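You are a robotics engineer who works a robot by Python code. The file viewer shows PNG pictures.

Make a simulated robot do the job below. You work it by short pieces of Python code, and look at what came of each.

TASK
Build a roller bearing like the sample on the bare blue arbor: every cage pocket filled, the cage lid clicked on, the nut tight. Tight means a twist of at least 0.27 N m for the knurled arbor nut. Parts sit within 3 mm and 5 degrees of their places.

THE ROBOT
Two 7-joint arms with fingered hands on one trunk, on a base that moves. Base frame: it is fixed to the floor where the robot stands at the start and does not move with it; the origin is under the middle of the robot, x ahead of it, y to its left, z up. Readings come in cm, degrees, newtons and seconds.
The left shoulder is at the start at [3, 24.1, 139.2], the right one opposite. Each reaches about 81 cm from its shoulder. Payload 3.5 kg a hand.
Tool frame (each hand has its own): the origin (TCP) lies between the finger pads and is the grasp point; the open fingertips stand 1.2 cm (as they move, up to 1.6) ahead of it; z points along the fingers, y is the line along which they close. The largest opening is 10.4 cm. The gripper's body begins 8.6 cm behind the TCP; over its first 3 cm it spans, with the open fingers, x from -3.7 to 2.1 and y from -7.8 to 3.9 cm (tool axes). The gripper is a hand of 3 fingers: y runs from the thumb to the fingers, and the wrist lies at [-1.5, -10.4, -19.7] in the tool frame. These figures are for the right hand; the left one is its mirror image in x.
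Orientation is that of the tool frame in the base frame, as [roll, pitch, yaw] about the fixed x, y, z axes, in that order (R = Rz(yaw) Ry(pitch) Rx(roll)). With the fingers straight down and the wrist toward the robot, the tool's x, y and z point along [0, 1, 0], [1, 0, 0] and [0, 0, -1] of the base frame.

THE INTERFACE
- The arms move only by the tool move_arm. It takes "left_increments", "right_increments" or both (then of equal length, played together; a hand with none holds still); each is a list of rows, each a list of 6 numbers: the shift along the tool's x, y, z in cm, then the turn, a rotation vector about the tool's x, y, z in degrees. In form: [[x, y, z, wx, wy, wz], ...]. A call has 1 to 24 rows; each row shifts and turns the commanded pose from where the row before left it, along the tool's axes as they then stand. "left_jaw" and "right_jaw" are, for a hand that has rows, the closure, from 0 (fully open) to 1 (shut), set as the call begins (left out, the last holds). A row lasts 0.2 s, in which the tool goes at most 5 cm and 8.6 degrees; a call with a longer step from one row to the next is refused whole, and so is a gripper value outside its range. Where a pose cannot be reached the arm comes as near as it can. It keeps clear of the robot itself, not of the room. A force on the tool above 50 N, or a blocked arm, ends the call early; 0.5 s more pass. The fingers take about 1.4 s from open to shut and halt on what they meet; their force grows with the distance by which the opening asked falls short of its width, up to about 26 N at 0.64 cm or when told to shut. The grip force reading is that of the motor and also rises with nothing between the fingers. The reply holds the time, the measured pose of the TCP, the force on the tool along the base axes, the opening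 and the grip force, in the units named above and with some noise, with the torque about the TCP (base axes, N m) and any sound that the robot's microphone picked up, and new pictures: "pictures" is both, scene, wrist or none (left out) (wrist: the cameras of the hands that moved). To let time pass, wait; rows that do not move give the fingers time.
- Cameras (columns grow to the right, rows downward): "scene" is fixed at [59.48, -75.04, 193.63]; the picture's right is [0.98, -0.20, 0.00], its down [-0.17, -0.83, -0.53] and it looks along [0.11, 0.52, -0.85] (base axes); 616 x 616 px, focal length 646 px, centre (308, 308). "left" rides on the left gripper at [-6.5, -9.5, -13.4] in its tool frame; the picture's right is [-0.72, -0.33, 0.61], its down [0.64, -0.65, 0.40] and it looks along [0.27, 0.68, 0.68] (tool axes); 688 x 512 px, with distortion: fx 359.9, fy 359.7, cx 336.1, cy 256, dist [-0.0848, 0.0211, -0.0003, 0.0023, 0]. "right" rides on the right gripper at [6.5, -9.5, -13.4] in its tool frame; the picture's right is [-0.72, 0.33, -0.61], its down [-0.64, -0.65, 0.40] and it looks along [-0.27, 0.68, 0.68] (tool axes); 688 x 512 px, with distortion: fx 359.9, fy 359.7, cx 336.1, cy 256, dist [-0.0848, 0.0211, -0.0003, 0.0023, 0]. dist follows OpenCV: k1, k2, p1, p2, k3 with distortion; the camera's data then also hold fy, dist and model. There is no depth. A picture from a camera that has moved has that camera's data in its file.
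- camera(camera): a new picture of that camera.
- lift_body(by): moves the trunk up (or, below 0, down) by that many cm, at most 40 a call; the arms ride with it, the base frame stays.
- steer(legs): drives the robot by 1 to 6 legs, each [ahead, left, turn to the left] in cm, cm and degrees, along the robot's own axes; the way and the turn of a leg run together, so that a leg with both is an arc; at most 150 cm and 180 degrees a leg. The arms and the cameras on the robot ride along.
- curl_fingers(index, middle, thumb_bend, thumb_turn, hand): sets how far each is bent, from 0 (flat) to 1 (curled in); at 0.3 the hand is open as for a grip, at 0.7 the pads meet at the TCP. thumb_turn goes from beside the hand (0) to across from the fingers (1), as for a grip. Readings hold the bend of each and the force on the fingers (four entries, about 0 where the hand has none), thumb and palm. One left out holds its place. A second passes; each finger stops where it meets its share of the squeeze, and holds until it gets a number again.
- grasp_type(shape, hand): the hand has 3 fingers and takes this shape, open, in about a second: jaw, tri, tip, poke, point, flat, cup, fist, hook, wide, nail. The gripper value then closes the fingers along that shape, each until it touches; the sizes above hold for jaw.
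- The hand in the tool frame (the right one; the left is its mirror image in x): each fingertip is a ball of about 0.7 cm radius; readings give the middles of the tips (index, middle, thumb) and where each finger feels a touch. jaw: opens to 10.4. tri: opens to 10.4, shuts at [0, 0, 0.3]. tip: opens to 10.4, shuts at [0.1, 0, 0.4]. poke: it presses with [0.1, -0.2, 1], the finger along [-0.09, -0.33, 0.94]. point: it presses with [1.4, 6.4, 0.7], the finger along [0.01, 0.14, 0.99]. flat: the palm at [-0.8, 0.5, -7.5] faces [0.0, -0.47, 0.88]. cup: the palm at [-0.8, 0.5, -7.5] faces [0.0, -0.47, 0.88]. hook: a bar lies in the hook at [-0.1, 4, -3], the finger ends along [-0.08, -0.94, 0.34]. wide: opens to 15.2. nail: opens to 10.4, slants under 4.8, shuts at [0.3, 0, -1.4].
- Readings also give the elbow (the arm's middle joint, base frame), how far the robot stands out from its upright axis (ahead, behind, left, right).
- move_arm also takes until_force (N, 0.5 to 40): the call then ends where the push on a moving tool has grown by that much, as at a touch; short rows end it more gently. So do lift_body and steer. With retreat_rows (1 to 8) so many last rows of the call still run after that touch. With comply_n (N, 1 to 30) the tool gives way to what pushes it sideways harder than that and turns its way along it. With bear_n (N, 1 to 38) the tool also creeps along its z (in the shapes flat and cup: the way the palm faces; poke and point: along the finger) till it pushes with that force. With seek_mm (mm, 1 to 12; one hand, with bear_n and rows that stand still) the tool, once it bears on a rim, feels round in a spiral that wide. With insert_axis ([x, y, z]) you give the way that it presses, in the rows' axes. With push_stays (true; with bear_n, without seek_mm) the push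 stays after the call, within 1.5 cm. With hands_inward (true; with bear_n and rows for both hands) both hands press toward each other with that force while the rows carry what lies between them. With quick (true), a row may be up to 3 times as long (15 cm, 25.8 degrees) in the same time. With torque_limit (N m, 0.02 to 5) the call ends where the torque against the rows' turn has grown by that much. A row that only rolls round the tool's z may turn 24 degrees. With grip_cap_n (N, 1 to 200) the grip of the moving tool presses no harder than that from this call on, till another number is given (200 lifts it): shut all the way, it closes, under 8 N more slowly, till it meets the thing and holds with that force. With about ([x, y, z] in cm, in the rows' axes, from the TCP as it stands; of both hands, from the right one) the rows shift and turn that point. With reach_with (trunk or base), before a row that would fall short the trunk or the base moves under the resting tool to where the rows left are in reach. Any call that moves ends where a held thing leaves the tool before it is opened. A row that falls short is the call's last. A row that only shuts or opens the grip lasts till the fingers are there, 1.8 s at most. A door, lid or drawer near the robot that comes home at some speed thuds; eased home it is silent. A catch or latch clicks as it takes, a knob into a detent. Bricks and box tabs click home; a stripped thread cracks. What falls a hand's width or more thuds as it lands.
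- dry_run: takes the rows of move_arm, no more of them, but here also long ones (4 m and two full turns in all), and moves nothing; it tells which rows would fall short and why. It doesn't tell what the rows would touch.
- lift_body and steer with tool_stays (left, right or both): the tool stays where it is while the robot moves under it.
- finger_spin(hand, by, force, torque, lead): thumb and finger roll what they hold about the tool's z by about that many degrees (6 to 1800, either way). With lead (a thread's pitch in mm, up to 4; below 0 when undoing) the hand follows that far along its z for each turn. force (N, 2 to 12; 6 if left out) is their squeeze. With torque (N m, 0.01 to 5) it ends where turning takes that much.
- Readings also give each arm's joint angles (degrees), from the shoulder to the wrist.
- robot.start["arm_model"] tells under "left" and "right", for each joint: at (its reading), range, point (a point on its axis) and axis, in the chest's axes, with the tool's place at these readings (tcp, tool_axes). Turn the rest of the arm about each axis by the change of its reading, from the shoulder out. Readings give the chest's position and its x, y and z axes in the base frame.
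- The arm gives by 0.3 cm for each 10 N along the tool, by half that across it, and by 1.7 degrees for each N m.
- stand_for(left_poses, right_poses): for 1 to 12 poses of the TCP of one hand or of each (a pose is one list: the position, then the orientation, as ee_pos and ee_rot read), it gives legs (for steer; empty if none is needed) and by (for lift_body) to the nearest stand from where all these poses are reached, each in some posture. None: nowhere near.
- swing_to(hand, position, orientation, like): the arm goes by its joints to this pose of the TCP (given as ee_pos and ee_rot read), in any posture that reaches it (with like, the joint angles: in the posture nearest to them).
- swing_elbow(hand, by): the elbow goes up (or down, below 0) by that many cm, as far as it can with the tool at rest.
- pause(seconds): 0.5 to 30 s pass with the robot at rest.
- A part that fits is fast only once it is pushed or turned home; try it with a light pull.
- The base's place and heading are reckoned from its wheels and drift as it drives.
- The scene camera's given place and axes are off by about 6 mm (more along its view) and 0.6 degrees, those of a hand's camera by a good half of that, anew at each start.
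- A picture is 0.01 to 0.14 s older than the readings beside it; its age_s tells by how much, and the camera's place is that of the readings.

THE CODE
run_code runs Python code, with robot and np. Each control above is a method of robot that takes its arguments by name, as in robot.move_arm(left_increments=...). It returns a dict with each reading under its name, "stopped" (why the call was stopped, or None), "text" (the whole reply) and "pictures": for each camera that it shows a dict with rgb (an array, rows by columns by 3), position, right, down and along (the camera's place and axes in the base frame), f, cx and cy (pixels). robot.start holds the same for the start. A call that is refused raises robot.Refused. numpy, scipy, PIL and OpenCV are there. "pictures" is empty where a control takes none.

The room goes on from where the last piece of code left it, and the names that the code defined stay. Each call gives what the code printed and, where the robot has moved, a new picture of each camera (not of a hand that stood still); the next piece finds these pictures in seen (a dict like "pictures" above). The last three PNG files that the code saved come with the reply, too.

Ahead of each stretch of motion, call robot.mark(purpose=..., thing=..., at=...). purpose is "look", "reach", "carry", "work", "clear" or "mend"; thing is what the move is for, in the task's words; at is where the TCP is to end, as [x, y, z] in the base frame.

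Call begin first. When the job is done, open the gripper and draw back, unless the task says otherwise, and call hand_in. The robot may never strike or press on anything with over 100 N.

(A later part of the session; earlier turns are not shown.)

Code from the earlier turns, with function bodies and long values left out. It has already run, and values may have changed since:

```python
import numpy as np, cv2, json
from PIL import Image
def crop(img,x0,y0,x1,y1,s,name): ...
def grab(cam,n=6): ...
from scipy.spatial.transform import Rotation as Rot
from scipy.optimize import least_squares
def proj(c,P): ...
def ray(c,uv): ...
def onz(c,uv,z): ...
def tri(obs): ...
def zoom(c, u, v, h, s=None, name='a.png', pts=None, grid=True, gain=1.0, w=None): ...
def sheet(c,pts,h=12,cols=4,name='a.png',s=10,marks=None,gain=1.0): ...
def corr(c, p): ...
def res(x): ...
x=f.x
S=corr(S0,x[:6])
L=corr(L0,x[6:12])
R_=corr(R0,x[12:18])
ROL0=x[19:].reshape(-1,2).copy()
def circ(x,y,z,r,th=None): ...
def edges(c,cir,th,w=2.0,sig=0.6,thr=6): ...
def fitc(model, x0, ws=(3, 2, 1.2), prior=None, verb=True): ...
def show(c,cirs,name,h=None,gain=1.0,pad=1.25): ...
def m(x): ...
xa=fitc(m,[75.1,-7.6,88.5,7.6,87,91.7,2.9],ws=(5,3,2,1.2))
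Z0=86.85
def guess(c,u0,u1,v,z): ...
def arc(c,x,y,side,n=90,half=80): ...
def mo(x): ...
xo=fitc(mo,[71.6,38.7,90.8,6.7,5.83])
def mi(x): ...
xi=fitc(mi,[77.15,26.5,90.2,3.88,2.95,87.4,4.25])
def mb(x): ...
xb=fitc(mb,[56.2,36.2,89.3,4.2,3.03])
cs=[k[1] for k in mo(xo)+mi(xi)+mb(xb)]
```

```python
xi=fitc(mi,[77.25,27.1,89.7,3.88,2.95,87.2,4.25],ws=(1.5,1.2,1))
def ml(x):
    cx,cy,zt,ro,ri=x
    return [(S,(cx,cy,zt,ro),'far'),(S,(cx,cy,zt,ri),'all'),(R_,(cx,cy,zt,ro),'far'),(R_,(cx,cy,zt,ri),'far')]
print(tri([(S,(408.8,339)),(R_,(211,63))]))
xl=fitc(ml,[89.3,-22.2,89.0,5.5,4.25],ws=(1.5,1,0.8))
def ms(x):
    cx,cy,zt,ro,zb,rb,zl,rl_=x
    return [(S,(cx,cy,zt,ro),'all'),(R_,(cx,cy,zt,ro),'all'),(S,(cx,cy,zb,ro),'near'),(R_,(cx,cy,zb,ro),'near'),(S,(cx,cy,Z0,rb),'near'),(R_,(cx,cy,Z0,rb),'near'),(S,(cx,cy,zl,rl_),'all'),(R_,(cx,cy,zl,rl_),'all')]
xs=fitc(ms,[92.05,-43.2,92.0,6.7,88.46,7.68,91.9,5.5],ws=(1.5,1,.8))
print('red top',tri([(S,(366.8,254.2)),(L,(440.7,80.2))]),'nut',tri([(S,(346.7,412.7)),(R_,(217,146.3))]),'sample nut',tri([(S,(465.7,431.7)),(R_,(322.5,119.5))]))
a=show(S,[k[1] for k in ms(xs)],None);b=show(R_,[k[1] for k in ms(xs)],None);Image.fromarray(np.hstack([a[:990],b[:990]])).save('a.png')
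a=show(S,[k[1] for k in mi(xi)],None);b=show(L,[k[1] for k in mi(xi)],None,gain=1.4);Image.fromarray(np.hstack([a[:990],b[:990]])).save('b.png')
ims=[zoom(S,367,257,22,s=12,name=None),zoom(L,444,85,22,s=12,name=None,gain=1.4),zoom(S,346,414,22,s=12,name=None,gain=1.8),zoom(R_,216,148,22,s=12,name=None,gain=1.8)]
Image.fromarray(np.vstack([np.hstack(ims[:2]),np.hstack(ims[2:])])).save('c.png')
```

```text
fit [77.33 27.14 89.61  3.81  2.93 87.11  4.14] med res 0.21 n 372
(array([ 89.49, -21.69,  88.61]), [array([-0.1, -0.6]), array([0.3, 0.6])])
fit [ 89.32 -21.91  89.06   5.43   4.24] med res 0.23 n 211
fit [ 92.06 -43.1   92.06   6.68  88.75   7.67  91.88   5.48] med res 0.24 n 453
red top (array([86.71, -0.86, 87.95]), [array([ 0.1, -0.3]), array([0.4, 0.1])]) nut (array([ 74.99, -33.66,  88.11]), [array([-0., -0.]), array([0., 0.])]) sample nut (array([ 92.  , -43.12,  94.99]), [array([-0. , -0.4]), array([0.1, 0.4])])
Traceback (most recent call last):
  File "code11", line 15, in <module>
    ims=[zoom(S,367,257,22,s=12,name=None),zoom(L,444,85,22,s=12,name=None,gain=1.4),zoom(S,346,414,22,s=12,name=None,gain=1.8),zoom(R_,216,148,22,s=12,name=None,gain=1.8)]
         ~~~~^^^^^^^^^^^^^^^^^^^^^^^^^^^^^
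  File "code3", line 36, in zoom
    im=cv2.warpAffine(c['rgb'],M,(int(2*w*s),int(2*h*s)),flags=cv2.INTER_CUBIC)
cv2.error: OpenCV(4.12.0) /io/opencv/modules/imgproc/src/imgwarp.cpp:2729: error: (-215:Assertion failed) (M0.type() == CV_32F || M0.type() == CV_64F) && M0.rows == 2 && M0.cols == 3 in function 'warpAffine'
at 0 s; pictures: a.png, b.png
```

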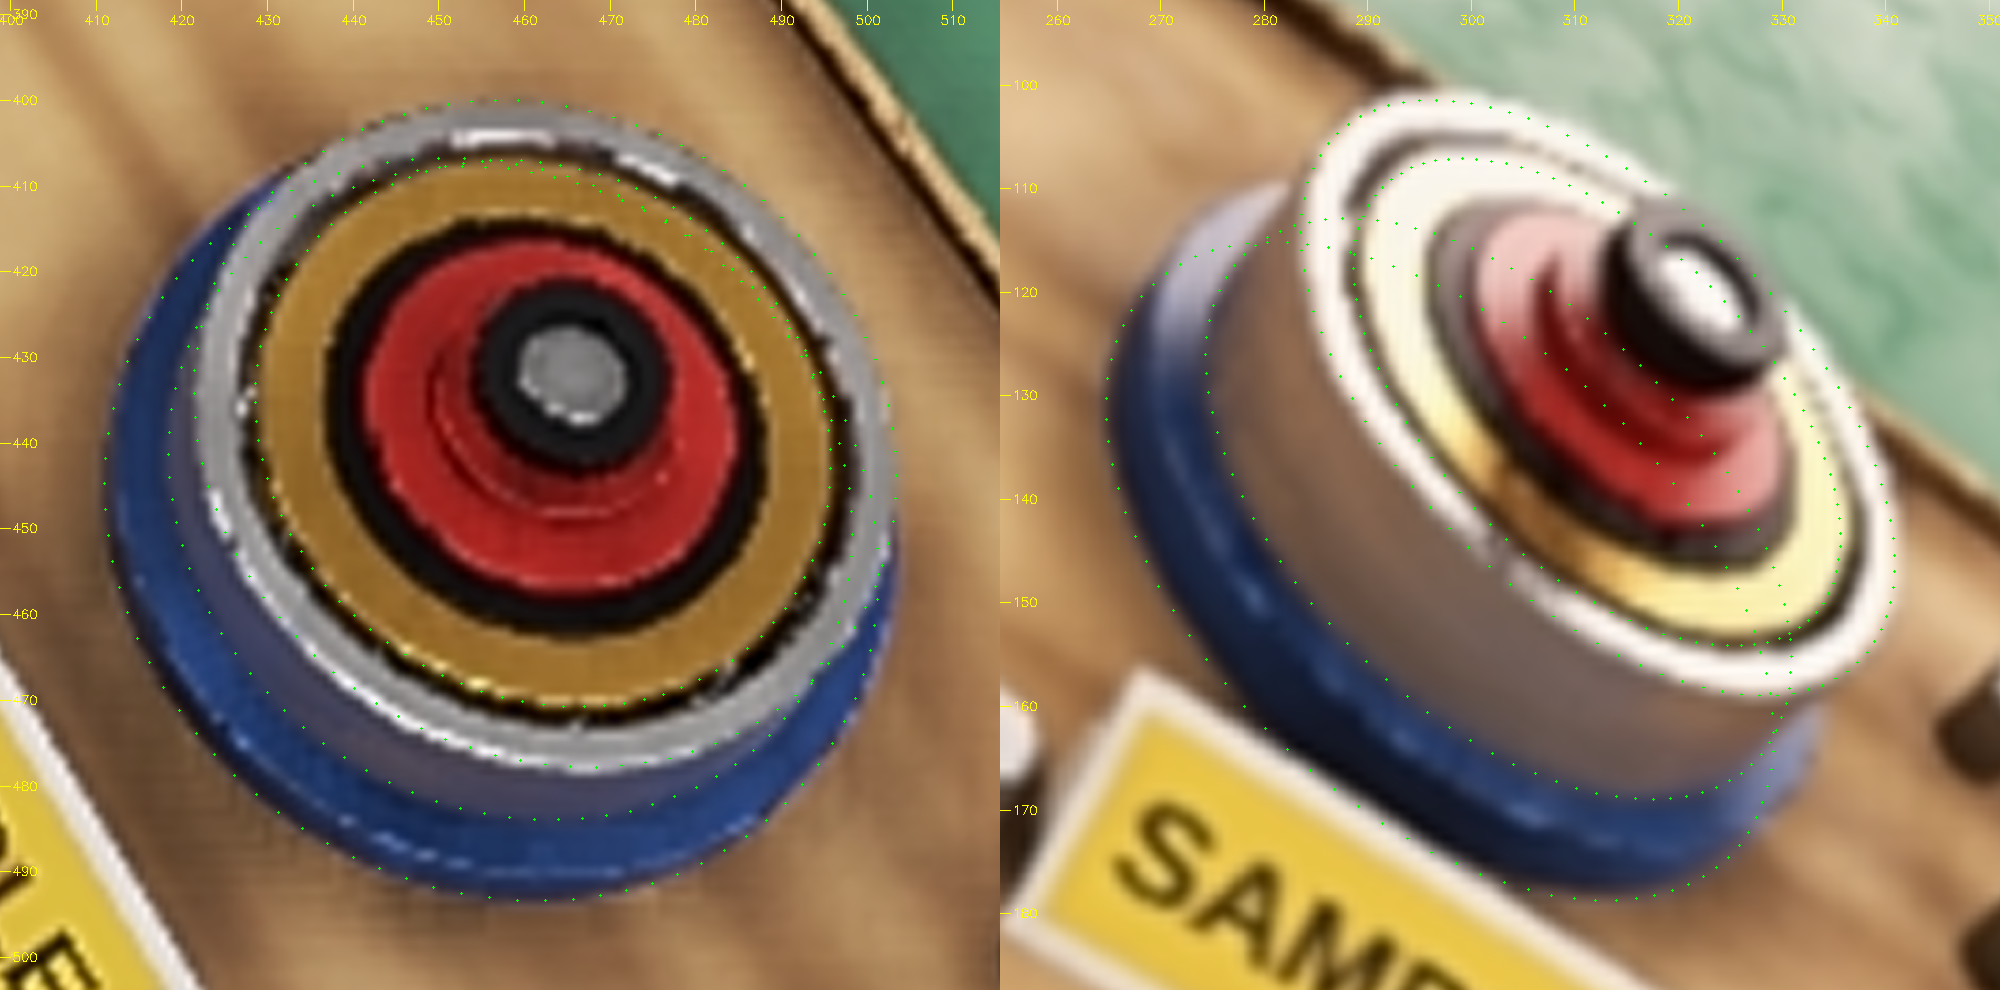

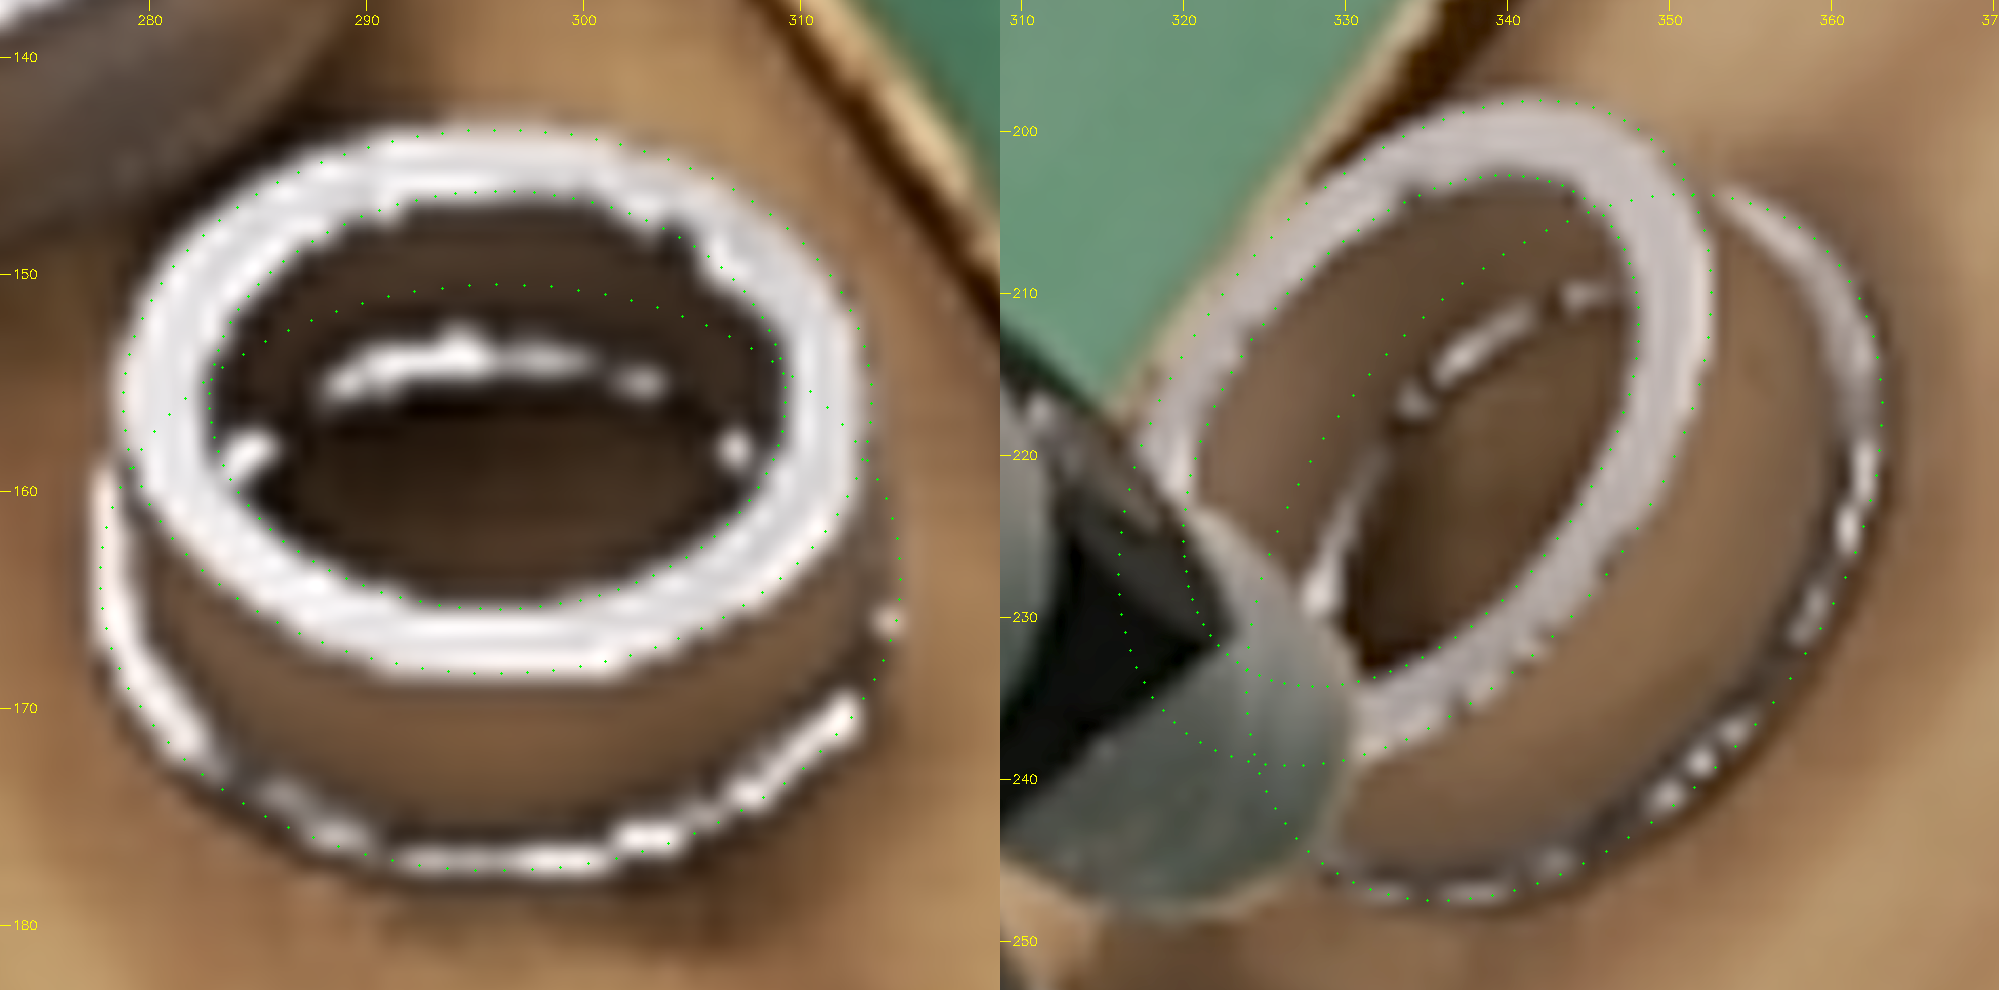

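```python
def zoom(c,u,v,h,s=None,name='a.png',pts=None,grid=True,gain=1.0,w=None,pts2=None):
    w=w or h
    s=float(s or 1000/(2*max(h,w)))
    M=np.array([[s,0,-(u-w)*s],[0,s,-(v-h)*s]],float)
    im=cv2.warpAffine(c['rgb'],M,(int(round(2*w*s)),int(round(2*h*s))),flags=cv2.INTER_CUBIC)
    if gain!=1.0: im=(255*(im/255.)**(1/gain)).astype(np.uint8)
    im=np.ascontiguousarray(im)
    if grid:
        stp=10 if s>=5 else (20 if s>=2.5 else 50)
        for x in range(int((u-w)//stp*stp),int(u+w)+1,stp):
            X=int((x-(u-w))*s);cv2.line(im,(X,0),(X,10),(255,255,0),1);cv2.putText(im,str(x),(X-12,24),0,0.42,(255,255,0),1)
        for y in range(int((v-h)//stp*stp),int(v+h)+1,stp):
            Y=int((y-(v-h))*s);cv2.line(im,(0,Y),(10,Y),(255,255,0),1);cv2.putText(im,str(y),(12,Y+4),0,0.42,(255,255,0),1)
    for pp,col in ((pts,(0,255,0)),(pts2,(255,0,255))):
        if pp is not None:
            for p in pp:
                if np.all(np.abs(p)<1e4): cv2.circle(im,(int(round((p[0]-(u-w))*s)),int(round((p[1]-(v-h))*s))),1,col,-1)
    if name: Image.fromarray(im).save(name)
    return im
def mr(x):
    r,zt,zb=x[:3];o=[]
    for j,i in enumerate([0,1,2]):
        cx,cy=x[3+2*j:5+2*j]
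        for c in (S,L): o+=[(c,(cx,cy,zt,r),'far'),(c,(cx,cy,zb,r),'near')]
    for j,i in enumerate([5,6]):
        cx,cy=x[9+2*j:11+2*j]
        for c in (S,R_): o+=[(c,(cx,cy,zt,r),'far'),(c,(cx,cy,zb,r),'near')]
    return o
xr=fitc(mr,np.r_[0.95,89.04,86.85,ROL0[[0,1,2,5,6]].ravel()],ws=(1.5,1,.8))
def mred(x):
    cx,cy,z1,r1,z2,r2,r3=x
    return [(c,k,s) for c in (S,L) for k,s in (((cx,cy,z1,r1),'far'),((cx,cy,Z0,r1),'near'),((cx,cy,z2,r2),'all'),((cx,cy,z2,r3),'all'))]
xred=fitc(mred,[86.7,-0.85,87.1,3.5,88.0,2.3,0.95],ws=(1.5,1,.8))
def mn(x):
    cx,cy,z1,r1=x
    return [(c,k,s) for c in (S,R_) for k,s in (((cx,cy,z1,r1),'far'),((cx,cy,Z0,r1),'near'))]
xn=fitc(mn,[75,-33.66,88.1,1.85],ws=(1.5,1,.8))
def pp(c,m): return np.vstack([proj(c,circ(*k[1],np.linspace(0,6.28,40))) for k in m])
ims=[zoom(S,367,257,22,s=12,name=None,pts=pp(S,mred(xred))),zoom(L,444,85,22,s=12,name=None,gain=1.4,pts=pp(L,mred(xred))),zoom(S,346,414,22,s=12,name=None,gain=1.8,pts=pp(S,mn(xn))),zoom(R_,216,148,22,s=12,name=None,gain=1.8,pts=pp(R_,mn(xn)))]
Image.fromarray(np.vstack([np.hstack(ims[:2]),np.hstack(ims[2:])])).save('c.png')
def mc(x):
    cx,cy,z1,ro,ri=x
    return [(c,k,s) for c in (S,L) for k,s in (((cx,cy,Z0,ro),'near'),((cx,cy,Z0,ri),'far'))]
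xc=fitc(mc,[80,12.3,87.3,5.45,4.25],ws=(2,1.5,1,.8))
def posts(cx,cy,z,a0,r=4.85): 
    th=np.radians(a0+30*np.arange(12));return circ(cx,cy,z,r,th)
ps=[(315.8,186.8),(328,186.7),(338.5,191.7),(343.5,199.8),(343.5,209.2),(337,217.2),(326.3,221.3),(314.3,220.7),(304,215.7),(298.7,206.8),(299.2,198),(305.3,190.7)]
for z in (89.2,89.6):
    P=onz(S,ps,z);m_=P.mean(0);d=P-m_;print(m_,np.hypot(d[:,0],d[:,1]).mean(),np.degrees(np.arctan2(d[:,1],d[:,0]))%30)
```

```text
fit [  0.95  88.89  86.82  63.45  23.68  60.48  12.53  67.58   9.42  78.57 -22.6   71.09 -24.43] med res 0.21 n 799
fit [86.67 -0.86 86.95  3.51 88.    2.33  1.  ] med res 0.2 n 488
fit [ 75.04 -33.69  88.23   1.69] med res 0.19 n 161
fit [   79.91    12.57 87174.67     5.45     4.41] med res 0.24 n 121
[80.07 12.89 89.2 ] 4.894690643036227 [ 2.13  1.14  0.54  1.44  0.72  0.22  0.79  1.32  1.5  29.79  0.76  2.06]
[79.99 12.55 89.6 ] 4.875902828969912 [ 2.13  1.14  0.54  1.44  0.72  0.22  0.79  1.32  1.5  29.79  0.76  2.06]
at 0 s; pictures: c.png
```

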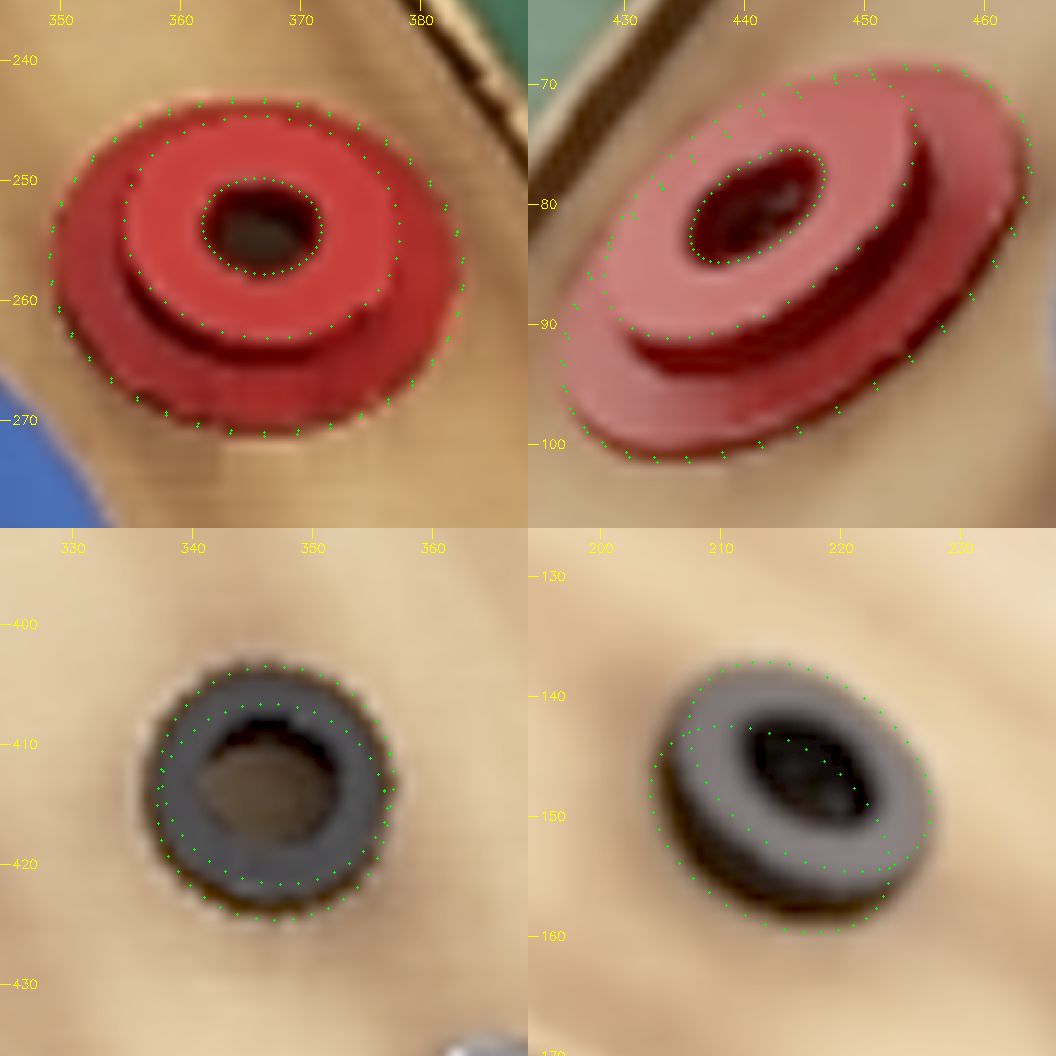

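```python
HB=15.97
U=np.array([np.cos(np.radians(HB)),np.sin(np.radians(HB))]);V=np.array([-U[1],U[0]])
A0=xa[:2].copy()
PARTS0=dict(outer=xo[:2],inner=xi[:2],black=xb[:2],cage=np.array([79.95,12.5]),red=xred[:2],lid=xl[:2],nut=xn[:2],sample=xs[:2])
for k,p in PARTS0.items(): print(k,p,np.array([(p-A0)@U,(p-A0)@V]))
for i,p in enumerate(ROL0): print(i,p,np.array([(p-A0)@U,(p-A0)@V]))
AM=robot.start['arm_model']
def fk(h,q):
    m=AM[h];R=np.eye(3);t=np.zeros(3);pts=[]
    for a,p,q0,qq in zip(m['axis'],m['point'],m['at'],q):
        a=np.array(a);a=a/np.linalg.norm(a);p=np.array(p);pts.append(R@p+t)
        Ri=Rot.from_rotvec(a*np.radians(qq-q0)).as_matrix()
        t=R@(p-Ri@p)+t;R=R@Ri
    return R@np.array(m['tcp'])+t,R@np.array(m['tool_axes']).T,pts
def Rpsi(psi): return Rot.from_euler('xyz',[180,0,90+psi],degrees=True).as_matrix()
def ik(h,P,R,chest,CR,q0=None):
    Pc=CR.T@(np.array(P)-chest);Rc=CR.T@R;rg=np.array(AM[h]['range'])
    q0=np.array(q0 if q0 is not None else [20,35,0,90,30,-60,10.])
    mid=rg.mean(1);half=(rg[:,1]-rg[:,0])/2
    def r(q):
        p,Rr,_=fk(h,q);return np.r_[(p-Pc),30*Rot.from_matrix(Rr.T@Rc).as_rotvec(),0.05*((q-mid)/half)**3]
    f=least_squares(r,np.clip(q0,rg[:,0]+1,rg[:,1]-1),bounds=(rg[:,0],rg[:,1]))
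    return f.x,np.linalg.norm(f.fun[:6]),CR@fk(h,f.x)[2][3]+chest
def ps_(xy,z,psi): return [float(xy[0]),float(xy[1]),z,180,0,90+HB+psi]
Lp=[ps_(PARTS0['outer'],89,0),ps_(PARTS0['black'],89,0),ps_(PARTS0['inner'],89,-10),ps_(PARTS0['cage'],89,-20),ps_(A0,92,-80),ps_(A0,92,0),ps_(ROL0[1],89,-20)]
Rp=[ps_(ROL0[11],89,0),ps_(ROL0[10],89,0),ps_(ROL0[8],89,0),ps_(A0,92,70),ps_(A0,92,0),ps_(PARTS0['lid'],89,0)]
print(robot.stand_for(left_poses=Lp,right_poses=Rp)['text'])
# rack under the bench
print(tri([(S,(178,238)),(L,(424,461))]),tri([(S,(190,278)),(L,(456,468))]),tri([(S,(197,305)),(L,(484,474))]))
print('base',onz(S,[(128,440),(60,365),(60,520)],15))
```

```text
outer [71.66 39.4 ] [ 9.65 45.99]
inner [77.33 27.14] [11.72 32.64]
black [56.22 36.68] [-5.95 47.62]
cage [79.95 12.5 ] [10.22 17.85]
red [86.67 -0.86] [13.    3.15]
lid [ 89.32 -21.91] [  9.76 -17.81]
nut [ 75.04 -33.69] [ -7.21 -25.21]
sample [ 92.06 -43.1 ] [  6.56 -38.93]
0 [63.42 23.65] [-2.61 33.12]
1 [60.52 12.5 ] [-8.46 23.2 ]
2 [67.57  9.42] [-2.53 18.29]
3 [68.94  4.67] [-2.52 13.35]
4 [71.73  5.37] [ 0.36 13.25]
5 [ 78.49 -22.7 ] [ -0.87 -15.59]
6 [ 71.06 -24.47] [ -8.5  -15.25]
7 [ 76.92 -39.41] [ -6.98 -31.23]
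8 [ 75.39 -50.79] [-11.58 -41.75]
9 [ 80.28 -55.55] [ -8.19 -47.67]
10 [ 94.55 -56.58] [  5.25 -52.58]
11 [ 99.83 -53.71] [ 11.11 -51.27]
legs: [[30.0, -22.5, 0.0], [0.0, 0.0, 30.0]]
by: -40.0
(array([47.37, 48.98, 43.74]), [array([ 6.1, -7.9]), array([13.1,  6. ])]) (array([47.27, 53.54, 15.89]), [array([ 5.8, -6. ]), array([9.7, 5.4])]) (array([45.99, 54.46, -4.3 ]), [array([ 3. , -2.5]), array([4.2, 2.8])])
base [[ 22.02  -0.96  15.  ]
 [  2.7   27.31  15.  ]
 [  2.97 -20.18  15.  ]]
at 0 s; pictures: scene
```

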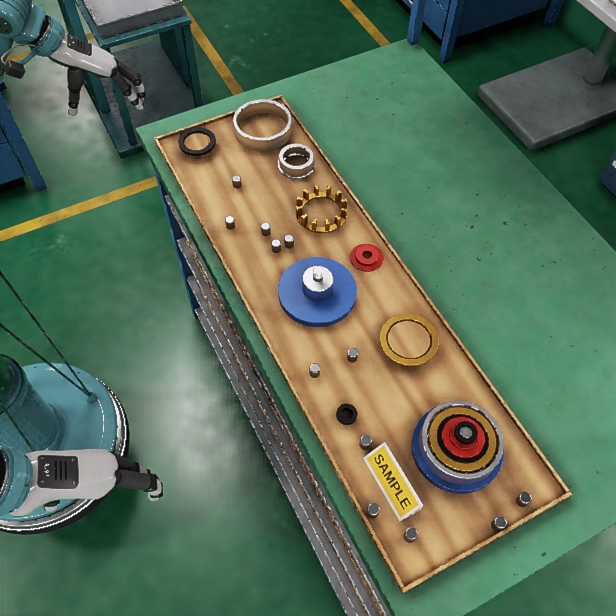

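```python
def evalstand(D,lat,H,pitch=-1.5,verb=False,fw=1.0):
    c=np.r_[A0-U*D+V*lat+U*fw,H];CR=Rot.from_euler('yz',[-pitch,HB],degrees=True).as_matrix()
    out=[]
    for h,PP in (('left',Lp),('right',Rp)):
        rg=np.array(AM[h]['range'])
        for p in PP:
            q,e,el=ik(h,p[:3],Rot.from_euler('xyz',p[3:],degrees=True).as_matrix(),c,CR)
            mg=np.minimum(q-rg[:,0],rg[:,1]-q)
            out.append((round(e,1),int(mg.min()),int(mg.argmin())))
            if verb: print(h,np.array(p),q.round(0),round(e,2),el.round(0))
    return out
for D in (44,48):
    for H in (139,129,119):
        print(D,H,[f"{e}/{m}j{j+1}" for e,m,j in evalstand(D,-2,H)])
evalstand(45,-2,125,verb=True)
zoom(S,70,430,110,name='a.png',gain=1.3)
```

```text
44 139 ['0.0/38j4', '0.0/61j4', '0.0/52j4', '0.0/50j2', '0.0/41j2', '0.0/35j2', '0.0/35j4', '0.0/20j4', '0.0/50j4', '0.0/38j4', '0.0/37j2', '0.0/29j2', '0.0/45j2']
44 129 ['0.0/64j4', '0.0/44j4', '0.0/67j4', '0.0/58j4', '0.0/48j2', '0.0/29j6', '0.0/17j4', '0.0/56j4', '0.0/69j4', '0.0/20j4', '0.0/43j2', '0.0/28j6', '0.0/49j6']
44 119 ['0.0/63j6', '0.0/33j4', '0.0/57j4', '0.0/48j4', '0.0/47j4', '0.0/30j6', '0.0/5j4', '0.0/62j6', '0.0/58j4', '0.0/8j4', '0.0/46j4', '0.0/29j6', '0.0/42j6']
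48 139 ['0.9/9j4', '0.0/69j4', '0.0/29j4', '0.0/44j2', '0.0/35j2', '0.0/33j2', '0.0/42j4', '2.4/9j4', '0.0/30j4', '0.0/43j4', '0.0/32j2', '0.0/27j2', '0.0/39j2']
48 129 ['0.0/48j4', '0.0/51j4', '0.0/59j4', '0.0/54j2', '0.0/43j2', '0.0/34j6', '0.0/25j4', '0.0/36j4', '0.0/59j4', '0.0/26j4', '0.0/39j2', '0.0/32j2', '0.0/48j2']
48 119 ['0.0/61j6', '0.0/41j4', '0.0/59j6', '0.0/56j6', '0.0/47j2', '0.0/33j6', '0.0/13j4', '0.0/54j4', '0.0/63j6', '0.0/15j4', '0.0/42j2', '0.0/32j6', '0.0/46j6']
left [ 71.66  39.4   89.   180.     0.   105.97] [ 43.  57. -43.  69.  64. -47.   4.] 0.0 [ 35.  29. 113.]
left [ 56.22  36.68  89.   180.     0.   105.97] [-15.  53.  18. 103.  55. -59.  -0.] 0.0 [ 20.  25. 108.]
left [ 77.33  27.14  89.   180.     0.    95.97] [ 49.  49. -54.  78.  56. -50.  14.] 0.0 [ 39.  27. 112.]
left [ 79.95  12.5   89.   180.     0.    85.97] [ 53.  39. -62.  88.  46. -55.  26.] 0.0 [ 43.  24. 110.]
left [ 75.04  -7.47  92.   180.     0.    25.97] [ 61.  26. -71.  90.  78. -60. -26.] 0.0 [ 49.  19. 111.]
left [ 75.04  -7.47  92.   180.     0.   105.97] [ 72.  19. -94. 105.  32. -85.  91.] 0.0 [ 53.  17. 115.]
left [ 60.52  12.5   89.   180.     0.    85.97] [ 25.  69. -53. 130.  32. -54.  46.] 0.0 [ 28.  30. 114.]
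right [ 99.83 -53.71  89.   180.     0.   105.97] [ 45.  53. -41.  61.  65. -48.  -3.] 0.0 [ 63. -62. 112.]
right [ 94.55 -56.58  89.   180.     0.   105.97] [ 32.  65. -37.  77.  67. -45.   4.] 0.0 [ 58. -67. 114.]
right [ 75.39 -50.79  89.   180.     0.   105.97] [-24.  40.  20. 127.  39. -68.  11.] 0.0 [ 40. -66. 104.]
right [ 75.04  -7.47  92.   180.     0.   175.97] [ 61.  21. -74.  91.  66. -58.  -7.] 0.0 [ 69. -45. 111.]
right [ 75.04  -7.47  92.   180.     0.   105.97] [ 73.  11. -95.  99.  34. -85.  93.] 0.0 [ 70. -39. 115.]
right [ 89.32 -21.91  89.   180.     0.   105.97] [ 58.  33. -72.  91.  31. -68.  60.] 0.0 [ 68. -51. 111.]
at 0 s; pictures: a.png
```

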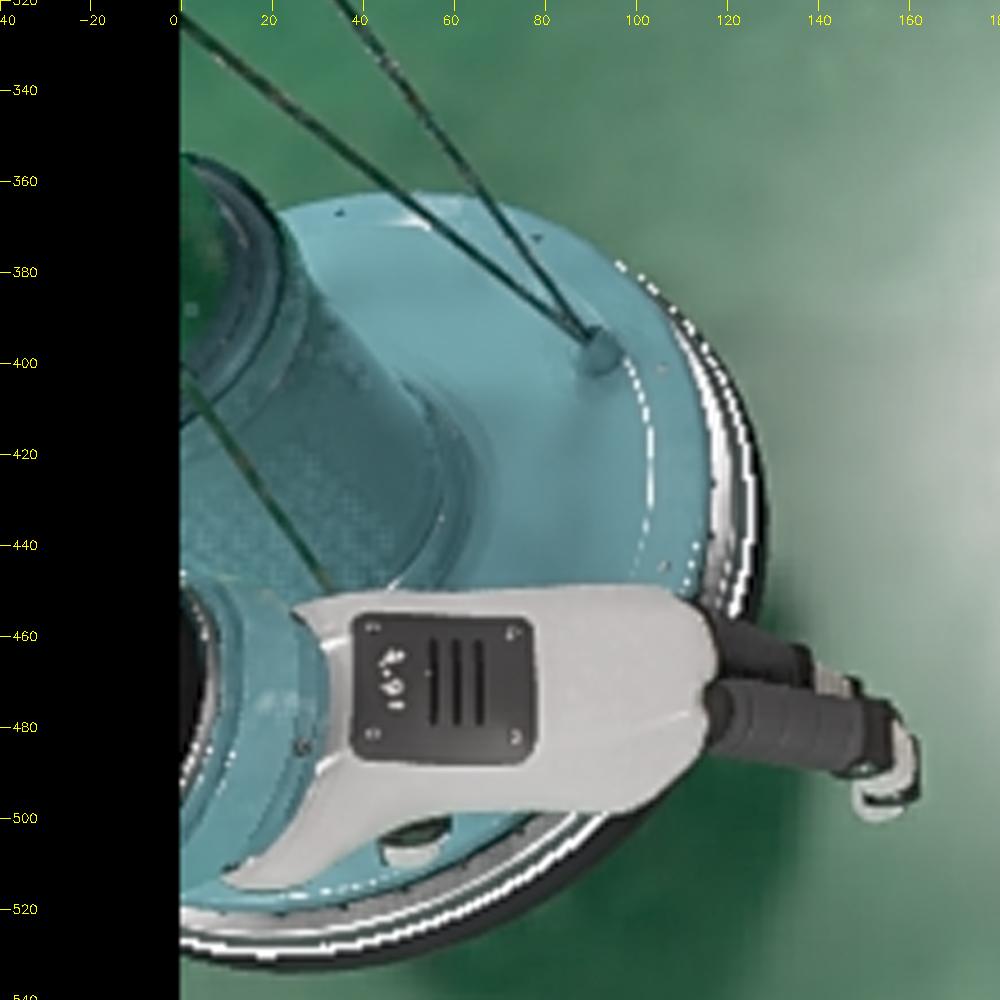

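```python
robot.mark(purpose="reach",thing="inner ring",at=[65.0,10.0,105.0])
r=robot.steer(legs=[[26.9,-26.1,16.0]])
print(r['text'])
```

```text
time_s: 2.5
left_ee_pos: [63.95, 11.74, 113.85]
left_ee_rot: [179.8, -0.1, 107.2]
left_ft_force: [0.2, -0.8, -0.1]
left_ft_torque: [0.0, -0.04, -0.03]
left_gripper_width: 10.37
left_gripper_force: 0.0
left_shape: jaw
left_bend: [0.3, 0.3, 0.3, 0.97]
left_finger forces: [0.0, 0.0, 0.0, 0.0, 0.0, 0.1]
left_fingertips: [[-0.64, 5.77, 0.34], [1.1, 5.93, 0.4], [-0.03, -5.87, 0.2]]
left_joint angles: [21.9, 19.8, -13.7, 130.6, 15.2, -108.5, 24.3]
left_elbow: [34.78, 15.53, 113.42]
right_ee_pos: [83.41, -57.21, 117.36]
right_ee_rot: [-180.0, 0.0, 107.2]
right_ft_force: [-0.1, 0.2, -0.5]
right_ft_torque: [-0.02, 0.0, 0.03]
right_gripper_width: 10.38
right_gripper_force: 0.0
right_shape: jaw
right_bend: [0.3, 0.3, 0.3, 0.97]
right_finger forces: [0.1, 0.0, 0.0, 0.0, 0.0, 0.1]
right_fingertips: [[0.64, 5.76, 0.24], [-1.07, 5.9, 0.45], [-0.02, -5.87, 0.12]]
right_joint angles: [-1.3, 59.5, 26.1, 108.1, 62.4, -81.5, 3.2]
right_elbow: [49.66, -68.3, 124.9]
trunk travel left (down, up): [-48.7, 26.8]
robot x, y, heading: [30.15, -21.5, 17.2]
stands out: [49.9, 24.0, 40.1, 58.5]
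chest position: [30.83, -21.07, 139.07]
chest axes: [[0.9549, 0.296, -0.0255], [-0.2961, 0.9552, -0.0007], [0.0241, 0.0082, 0.9997]]
at 2 s; pictures: scene, right, left
```

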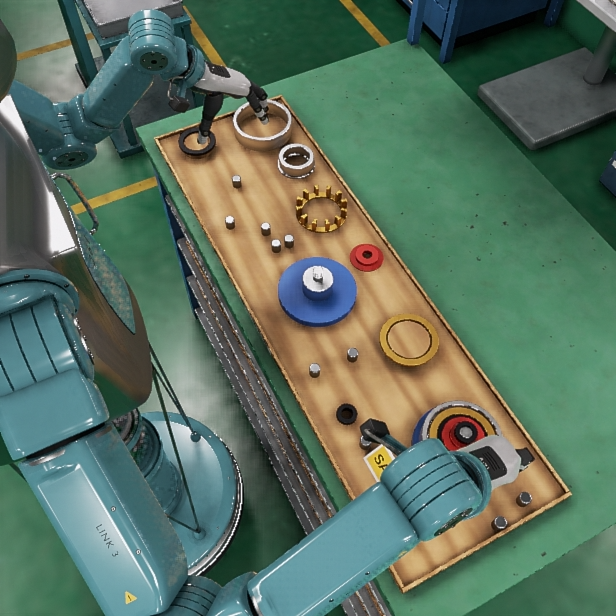

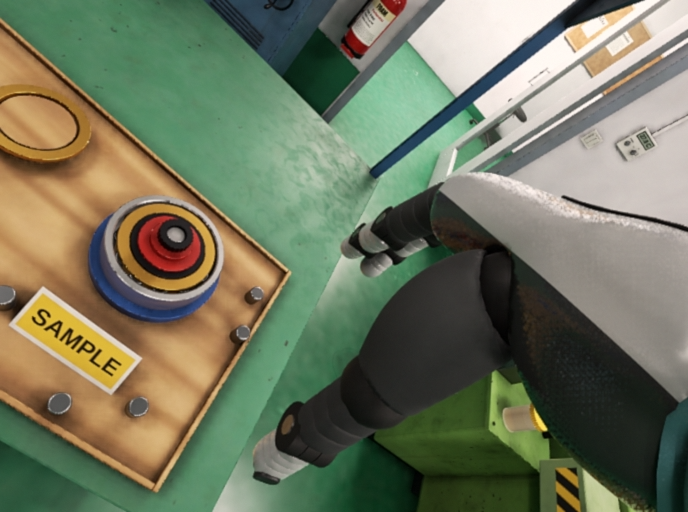

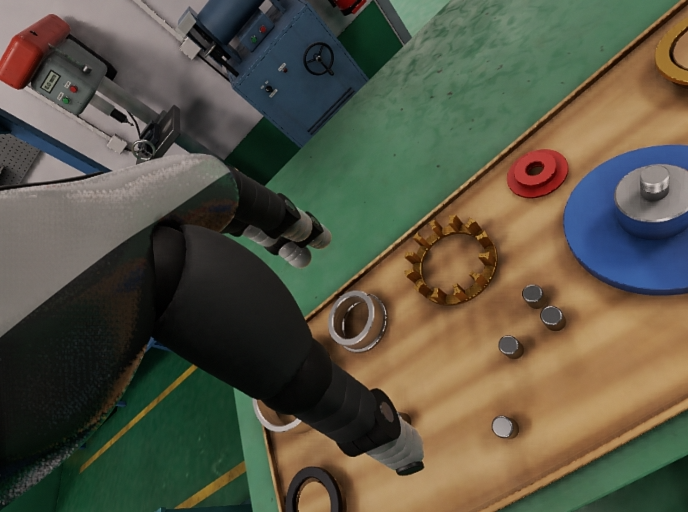

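```python
def grab(cam,n=4):
    ims=[];ps=[]
    for i in range(n):
        p=robot.camera(camera=cam)['pictures'][cam]; ims.append(p['rgb'].astype(np.float32));ps.append(p)
    q=dict(p); q['rgb']=np.clip(np.mean(ims,0)+.5,0,255).astype(np.uint8)
    for k in ('position','right','down','along'): q[k]=np.mean([p[k] for p in ps],0)
    q['spread']=np.ptp([p['position'] for p in ps],axis=0);q['cam']=cam
    return q
print(seen['left']['position'],seen['left']['along'])
L1=grab('left');R1=grab('right');S1=grab('scene',2)
print(L1['position'],L1['spread'],L1['along'],R1['position'],R1['spread'])
st1=r
r=robot.lift_body(by=-9)
print(r['text'])
L2=grab('left');R2=grab('right');S2=grab('scene',2)
print(L2['position'],L2['spread'],R2['position'],R2['spread'])
```

```text
[ 56.73   2.7  127.  ] [ 0.58  0.46 -0.68]
[ 56.73   2.7  127.  ] [0. 0. 0.] [ 0.58  0.46 -0.68] [ 72.39 -54.   130.75] [0. 0. 0.]
time_s: 4.2
left_ee_pos: [64.14, 11.65, 104.74]
left_ee_rot: [179.8, -0.1, 107.2]
left_ft_force: [0.6, -0.6, 0.2]
left_ft_torque: [-0.02, -0.01, 0.01]
left_gripper_width: 10.37
left_gripper_force: 0.0
left_shape: jaw
left_bend: [0.3, 0.3, 0.3, 0.97]
left_finger forces: [0.0, 0.0, 0.0, 0.0, 0.0, 0.0]
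left_fingertips: [[-0.64, 5.77, 0.34], [1.1, 5.93, 0.4], [-0.03, -5.87, 0.2]]
left_joint angles: [22.3, 19.6, -13.0, 133.5, 14.8, -109.9, 24.2]
left_elbow: [35.52, 15.54, 103.64]
right_ee_pos: [83.65, -57.43, 108.44]
right_ee_rot: [179.9, 0.0, 107.2]
right_ft_force: [0.2, -0.3, -0.6]
right_ft_torque: [0.01, -0.01, -0.03]
right_gripper_width: 10.38
right_gripper_force: 0.0
right_shape: jaw
right_bend: [0.3, 0.3, 0.3, 0.97]
right_finger forces: [0.0, 0.1, 0.0, 0.1, 0.0, 0.0]
right_fingertips: [[0.64, 5.76, 0.24], [-1.07, 5.9, 0.45], [-0.02, -5.87, 0.12]]
right_joint angles: [-2.5, 58.3, 30.4, 110.5, 62.6, -82.8, 2.8]
right_elbow: [49.76, -67.9, 115.33]
trunk travel left (down, up): [-39.7, 35.8]
robot x, y, heading: [30.12, -21.56, 17.0]
stands out: [50.0, 24.0, 39.9, 58.5]
chest position: [32.26, -20.82, 130.26]
chest axes: [[0.9532, 0.2956, -0.0629], [-0.2962, 0.9551, -0.0001], [0.06, 0.0187, 0.998]]
[ 56.95   2.72 118.11] [0. 0. 0.] [ 72.65 -53.99 121.83] [0. 0. 0.]
at 4 s; pictures: scene, right, left
```

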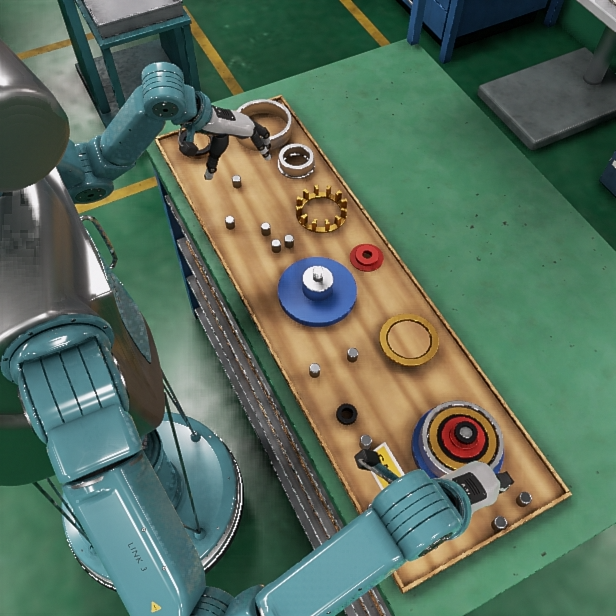

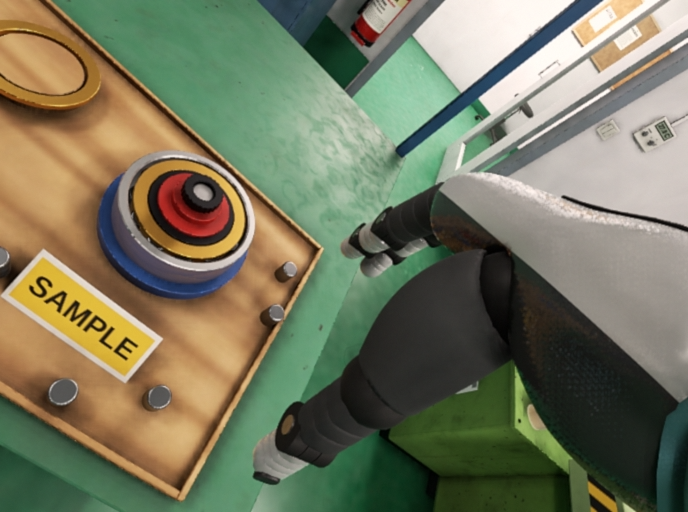

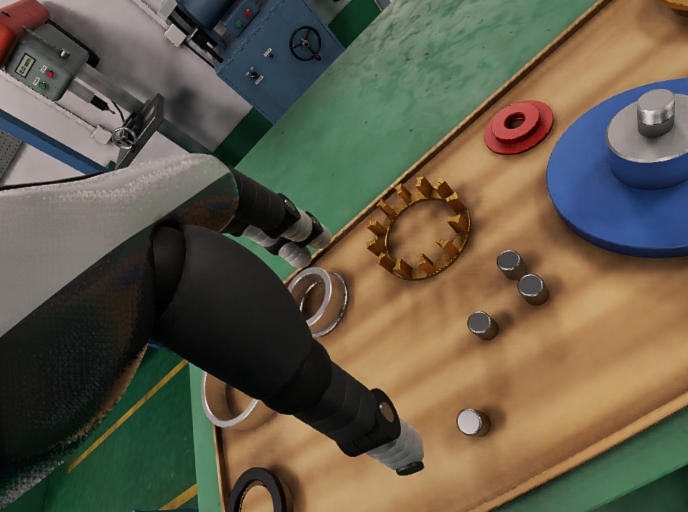

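```python
CAL={'scene':x[:6].copy(),'left':x[6:12].copy(),'right':x[12:18].copy()}
def allc():
    o=[(xa[0],xa[1],xa[2],xa[3]),(xa[0],xa[1],xa[5],xa[6]),(xi[0],xi[1],xi[2],xi[3]),(xo[0],xo[1],xo[2],xo[3]),(xb[0],xb[1],xb[2],xb[3]),(xl[0],xl[1],xl[2],xl[3]),(xs[0],xs[1],xs[2],xs[3]),(xred[0],xred[1],xred[4],xred[5]),(79.95,12.5,Z0,5.45)]
    o+=[(p[0],p[1],89.0,0.95) for p in ROL0]
    return o
def ov(c,cirs,n=40):
    P=np.vstack([circ(*k,np.linspace(0,6.28,n if k[3]>1.2 else n//3)) for k in cirs])
    d=P-c['position'];z=d@c['along'];ok=(z>1)&(np.hypot(d@c['right'],d@c['down'])/np.maximum(z,1e-3)<1.45)
    return proj(c,P[ok])
c=corr(L2,CAL['left']);zoom(c,490,280,220,w=200,s=3,name='a.png',pts=ov(c,allc()),gain=1.2)
c=corr(R2,CAL['right']);zoom(c,160,230,220,w=170,s=3,name='b.png',pts=ov(c,allc()))
```

```text
at 4 s; pictures: a.png, b.png
```

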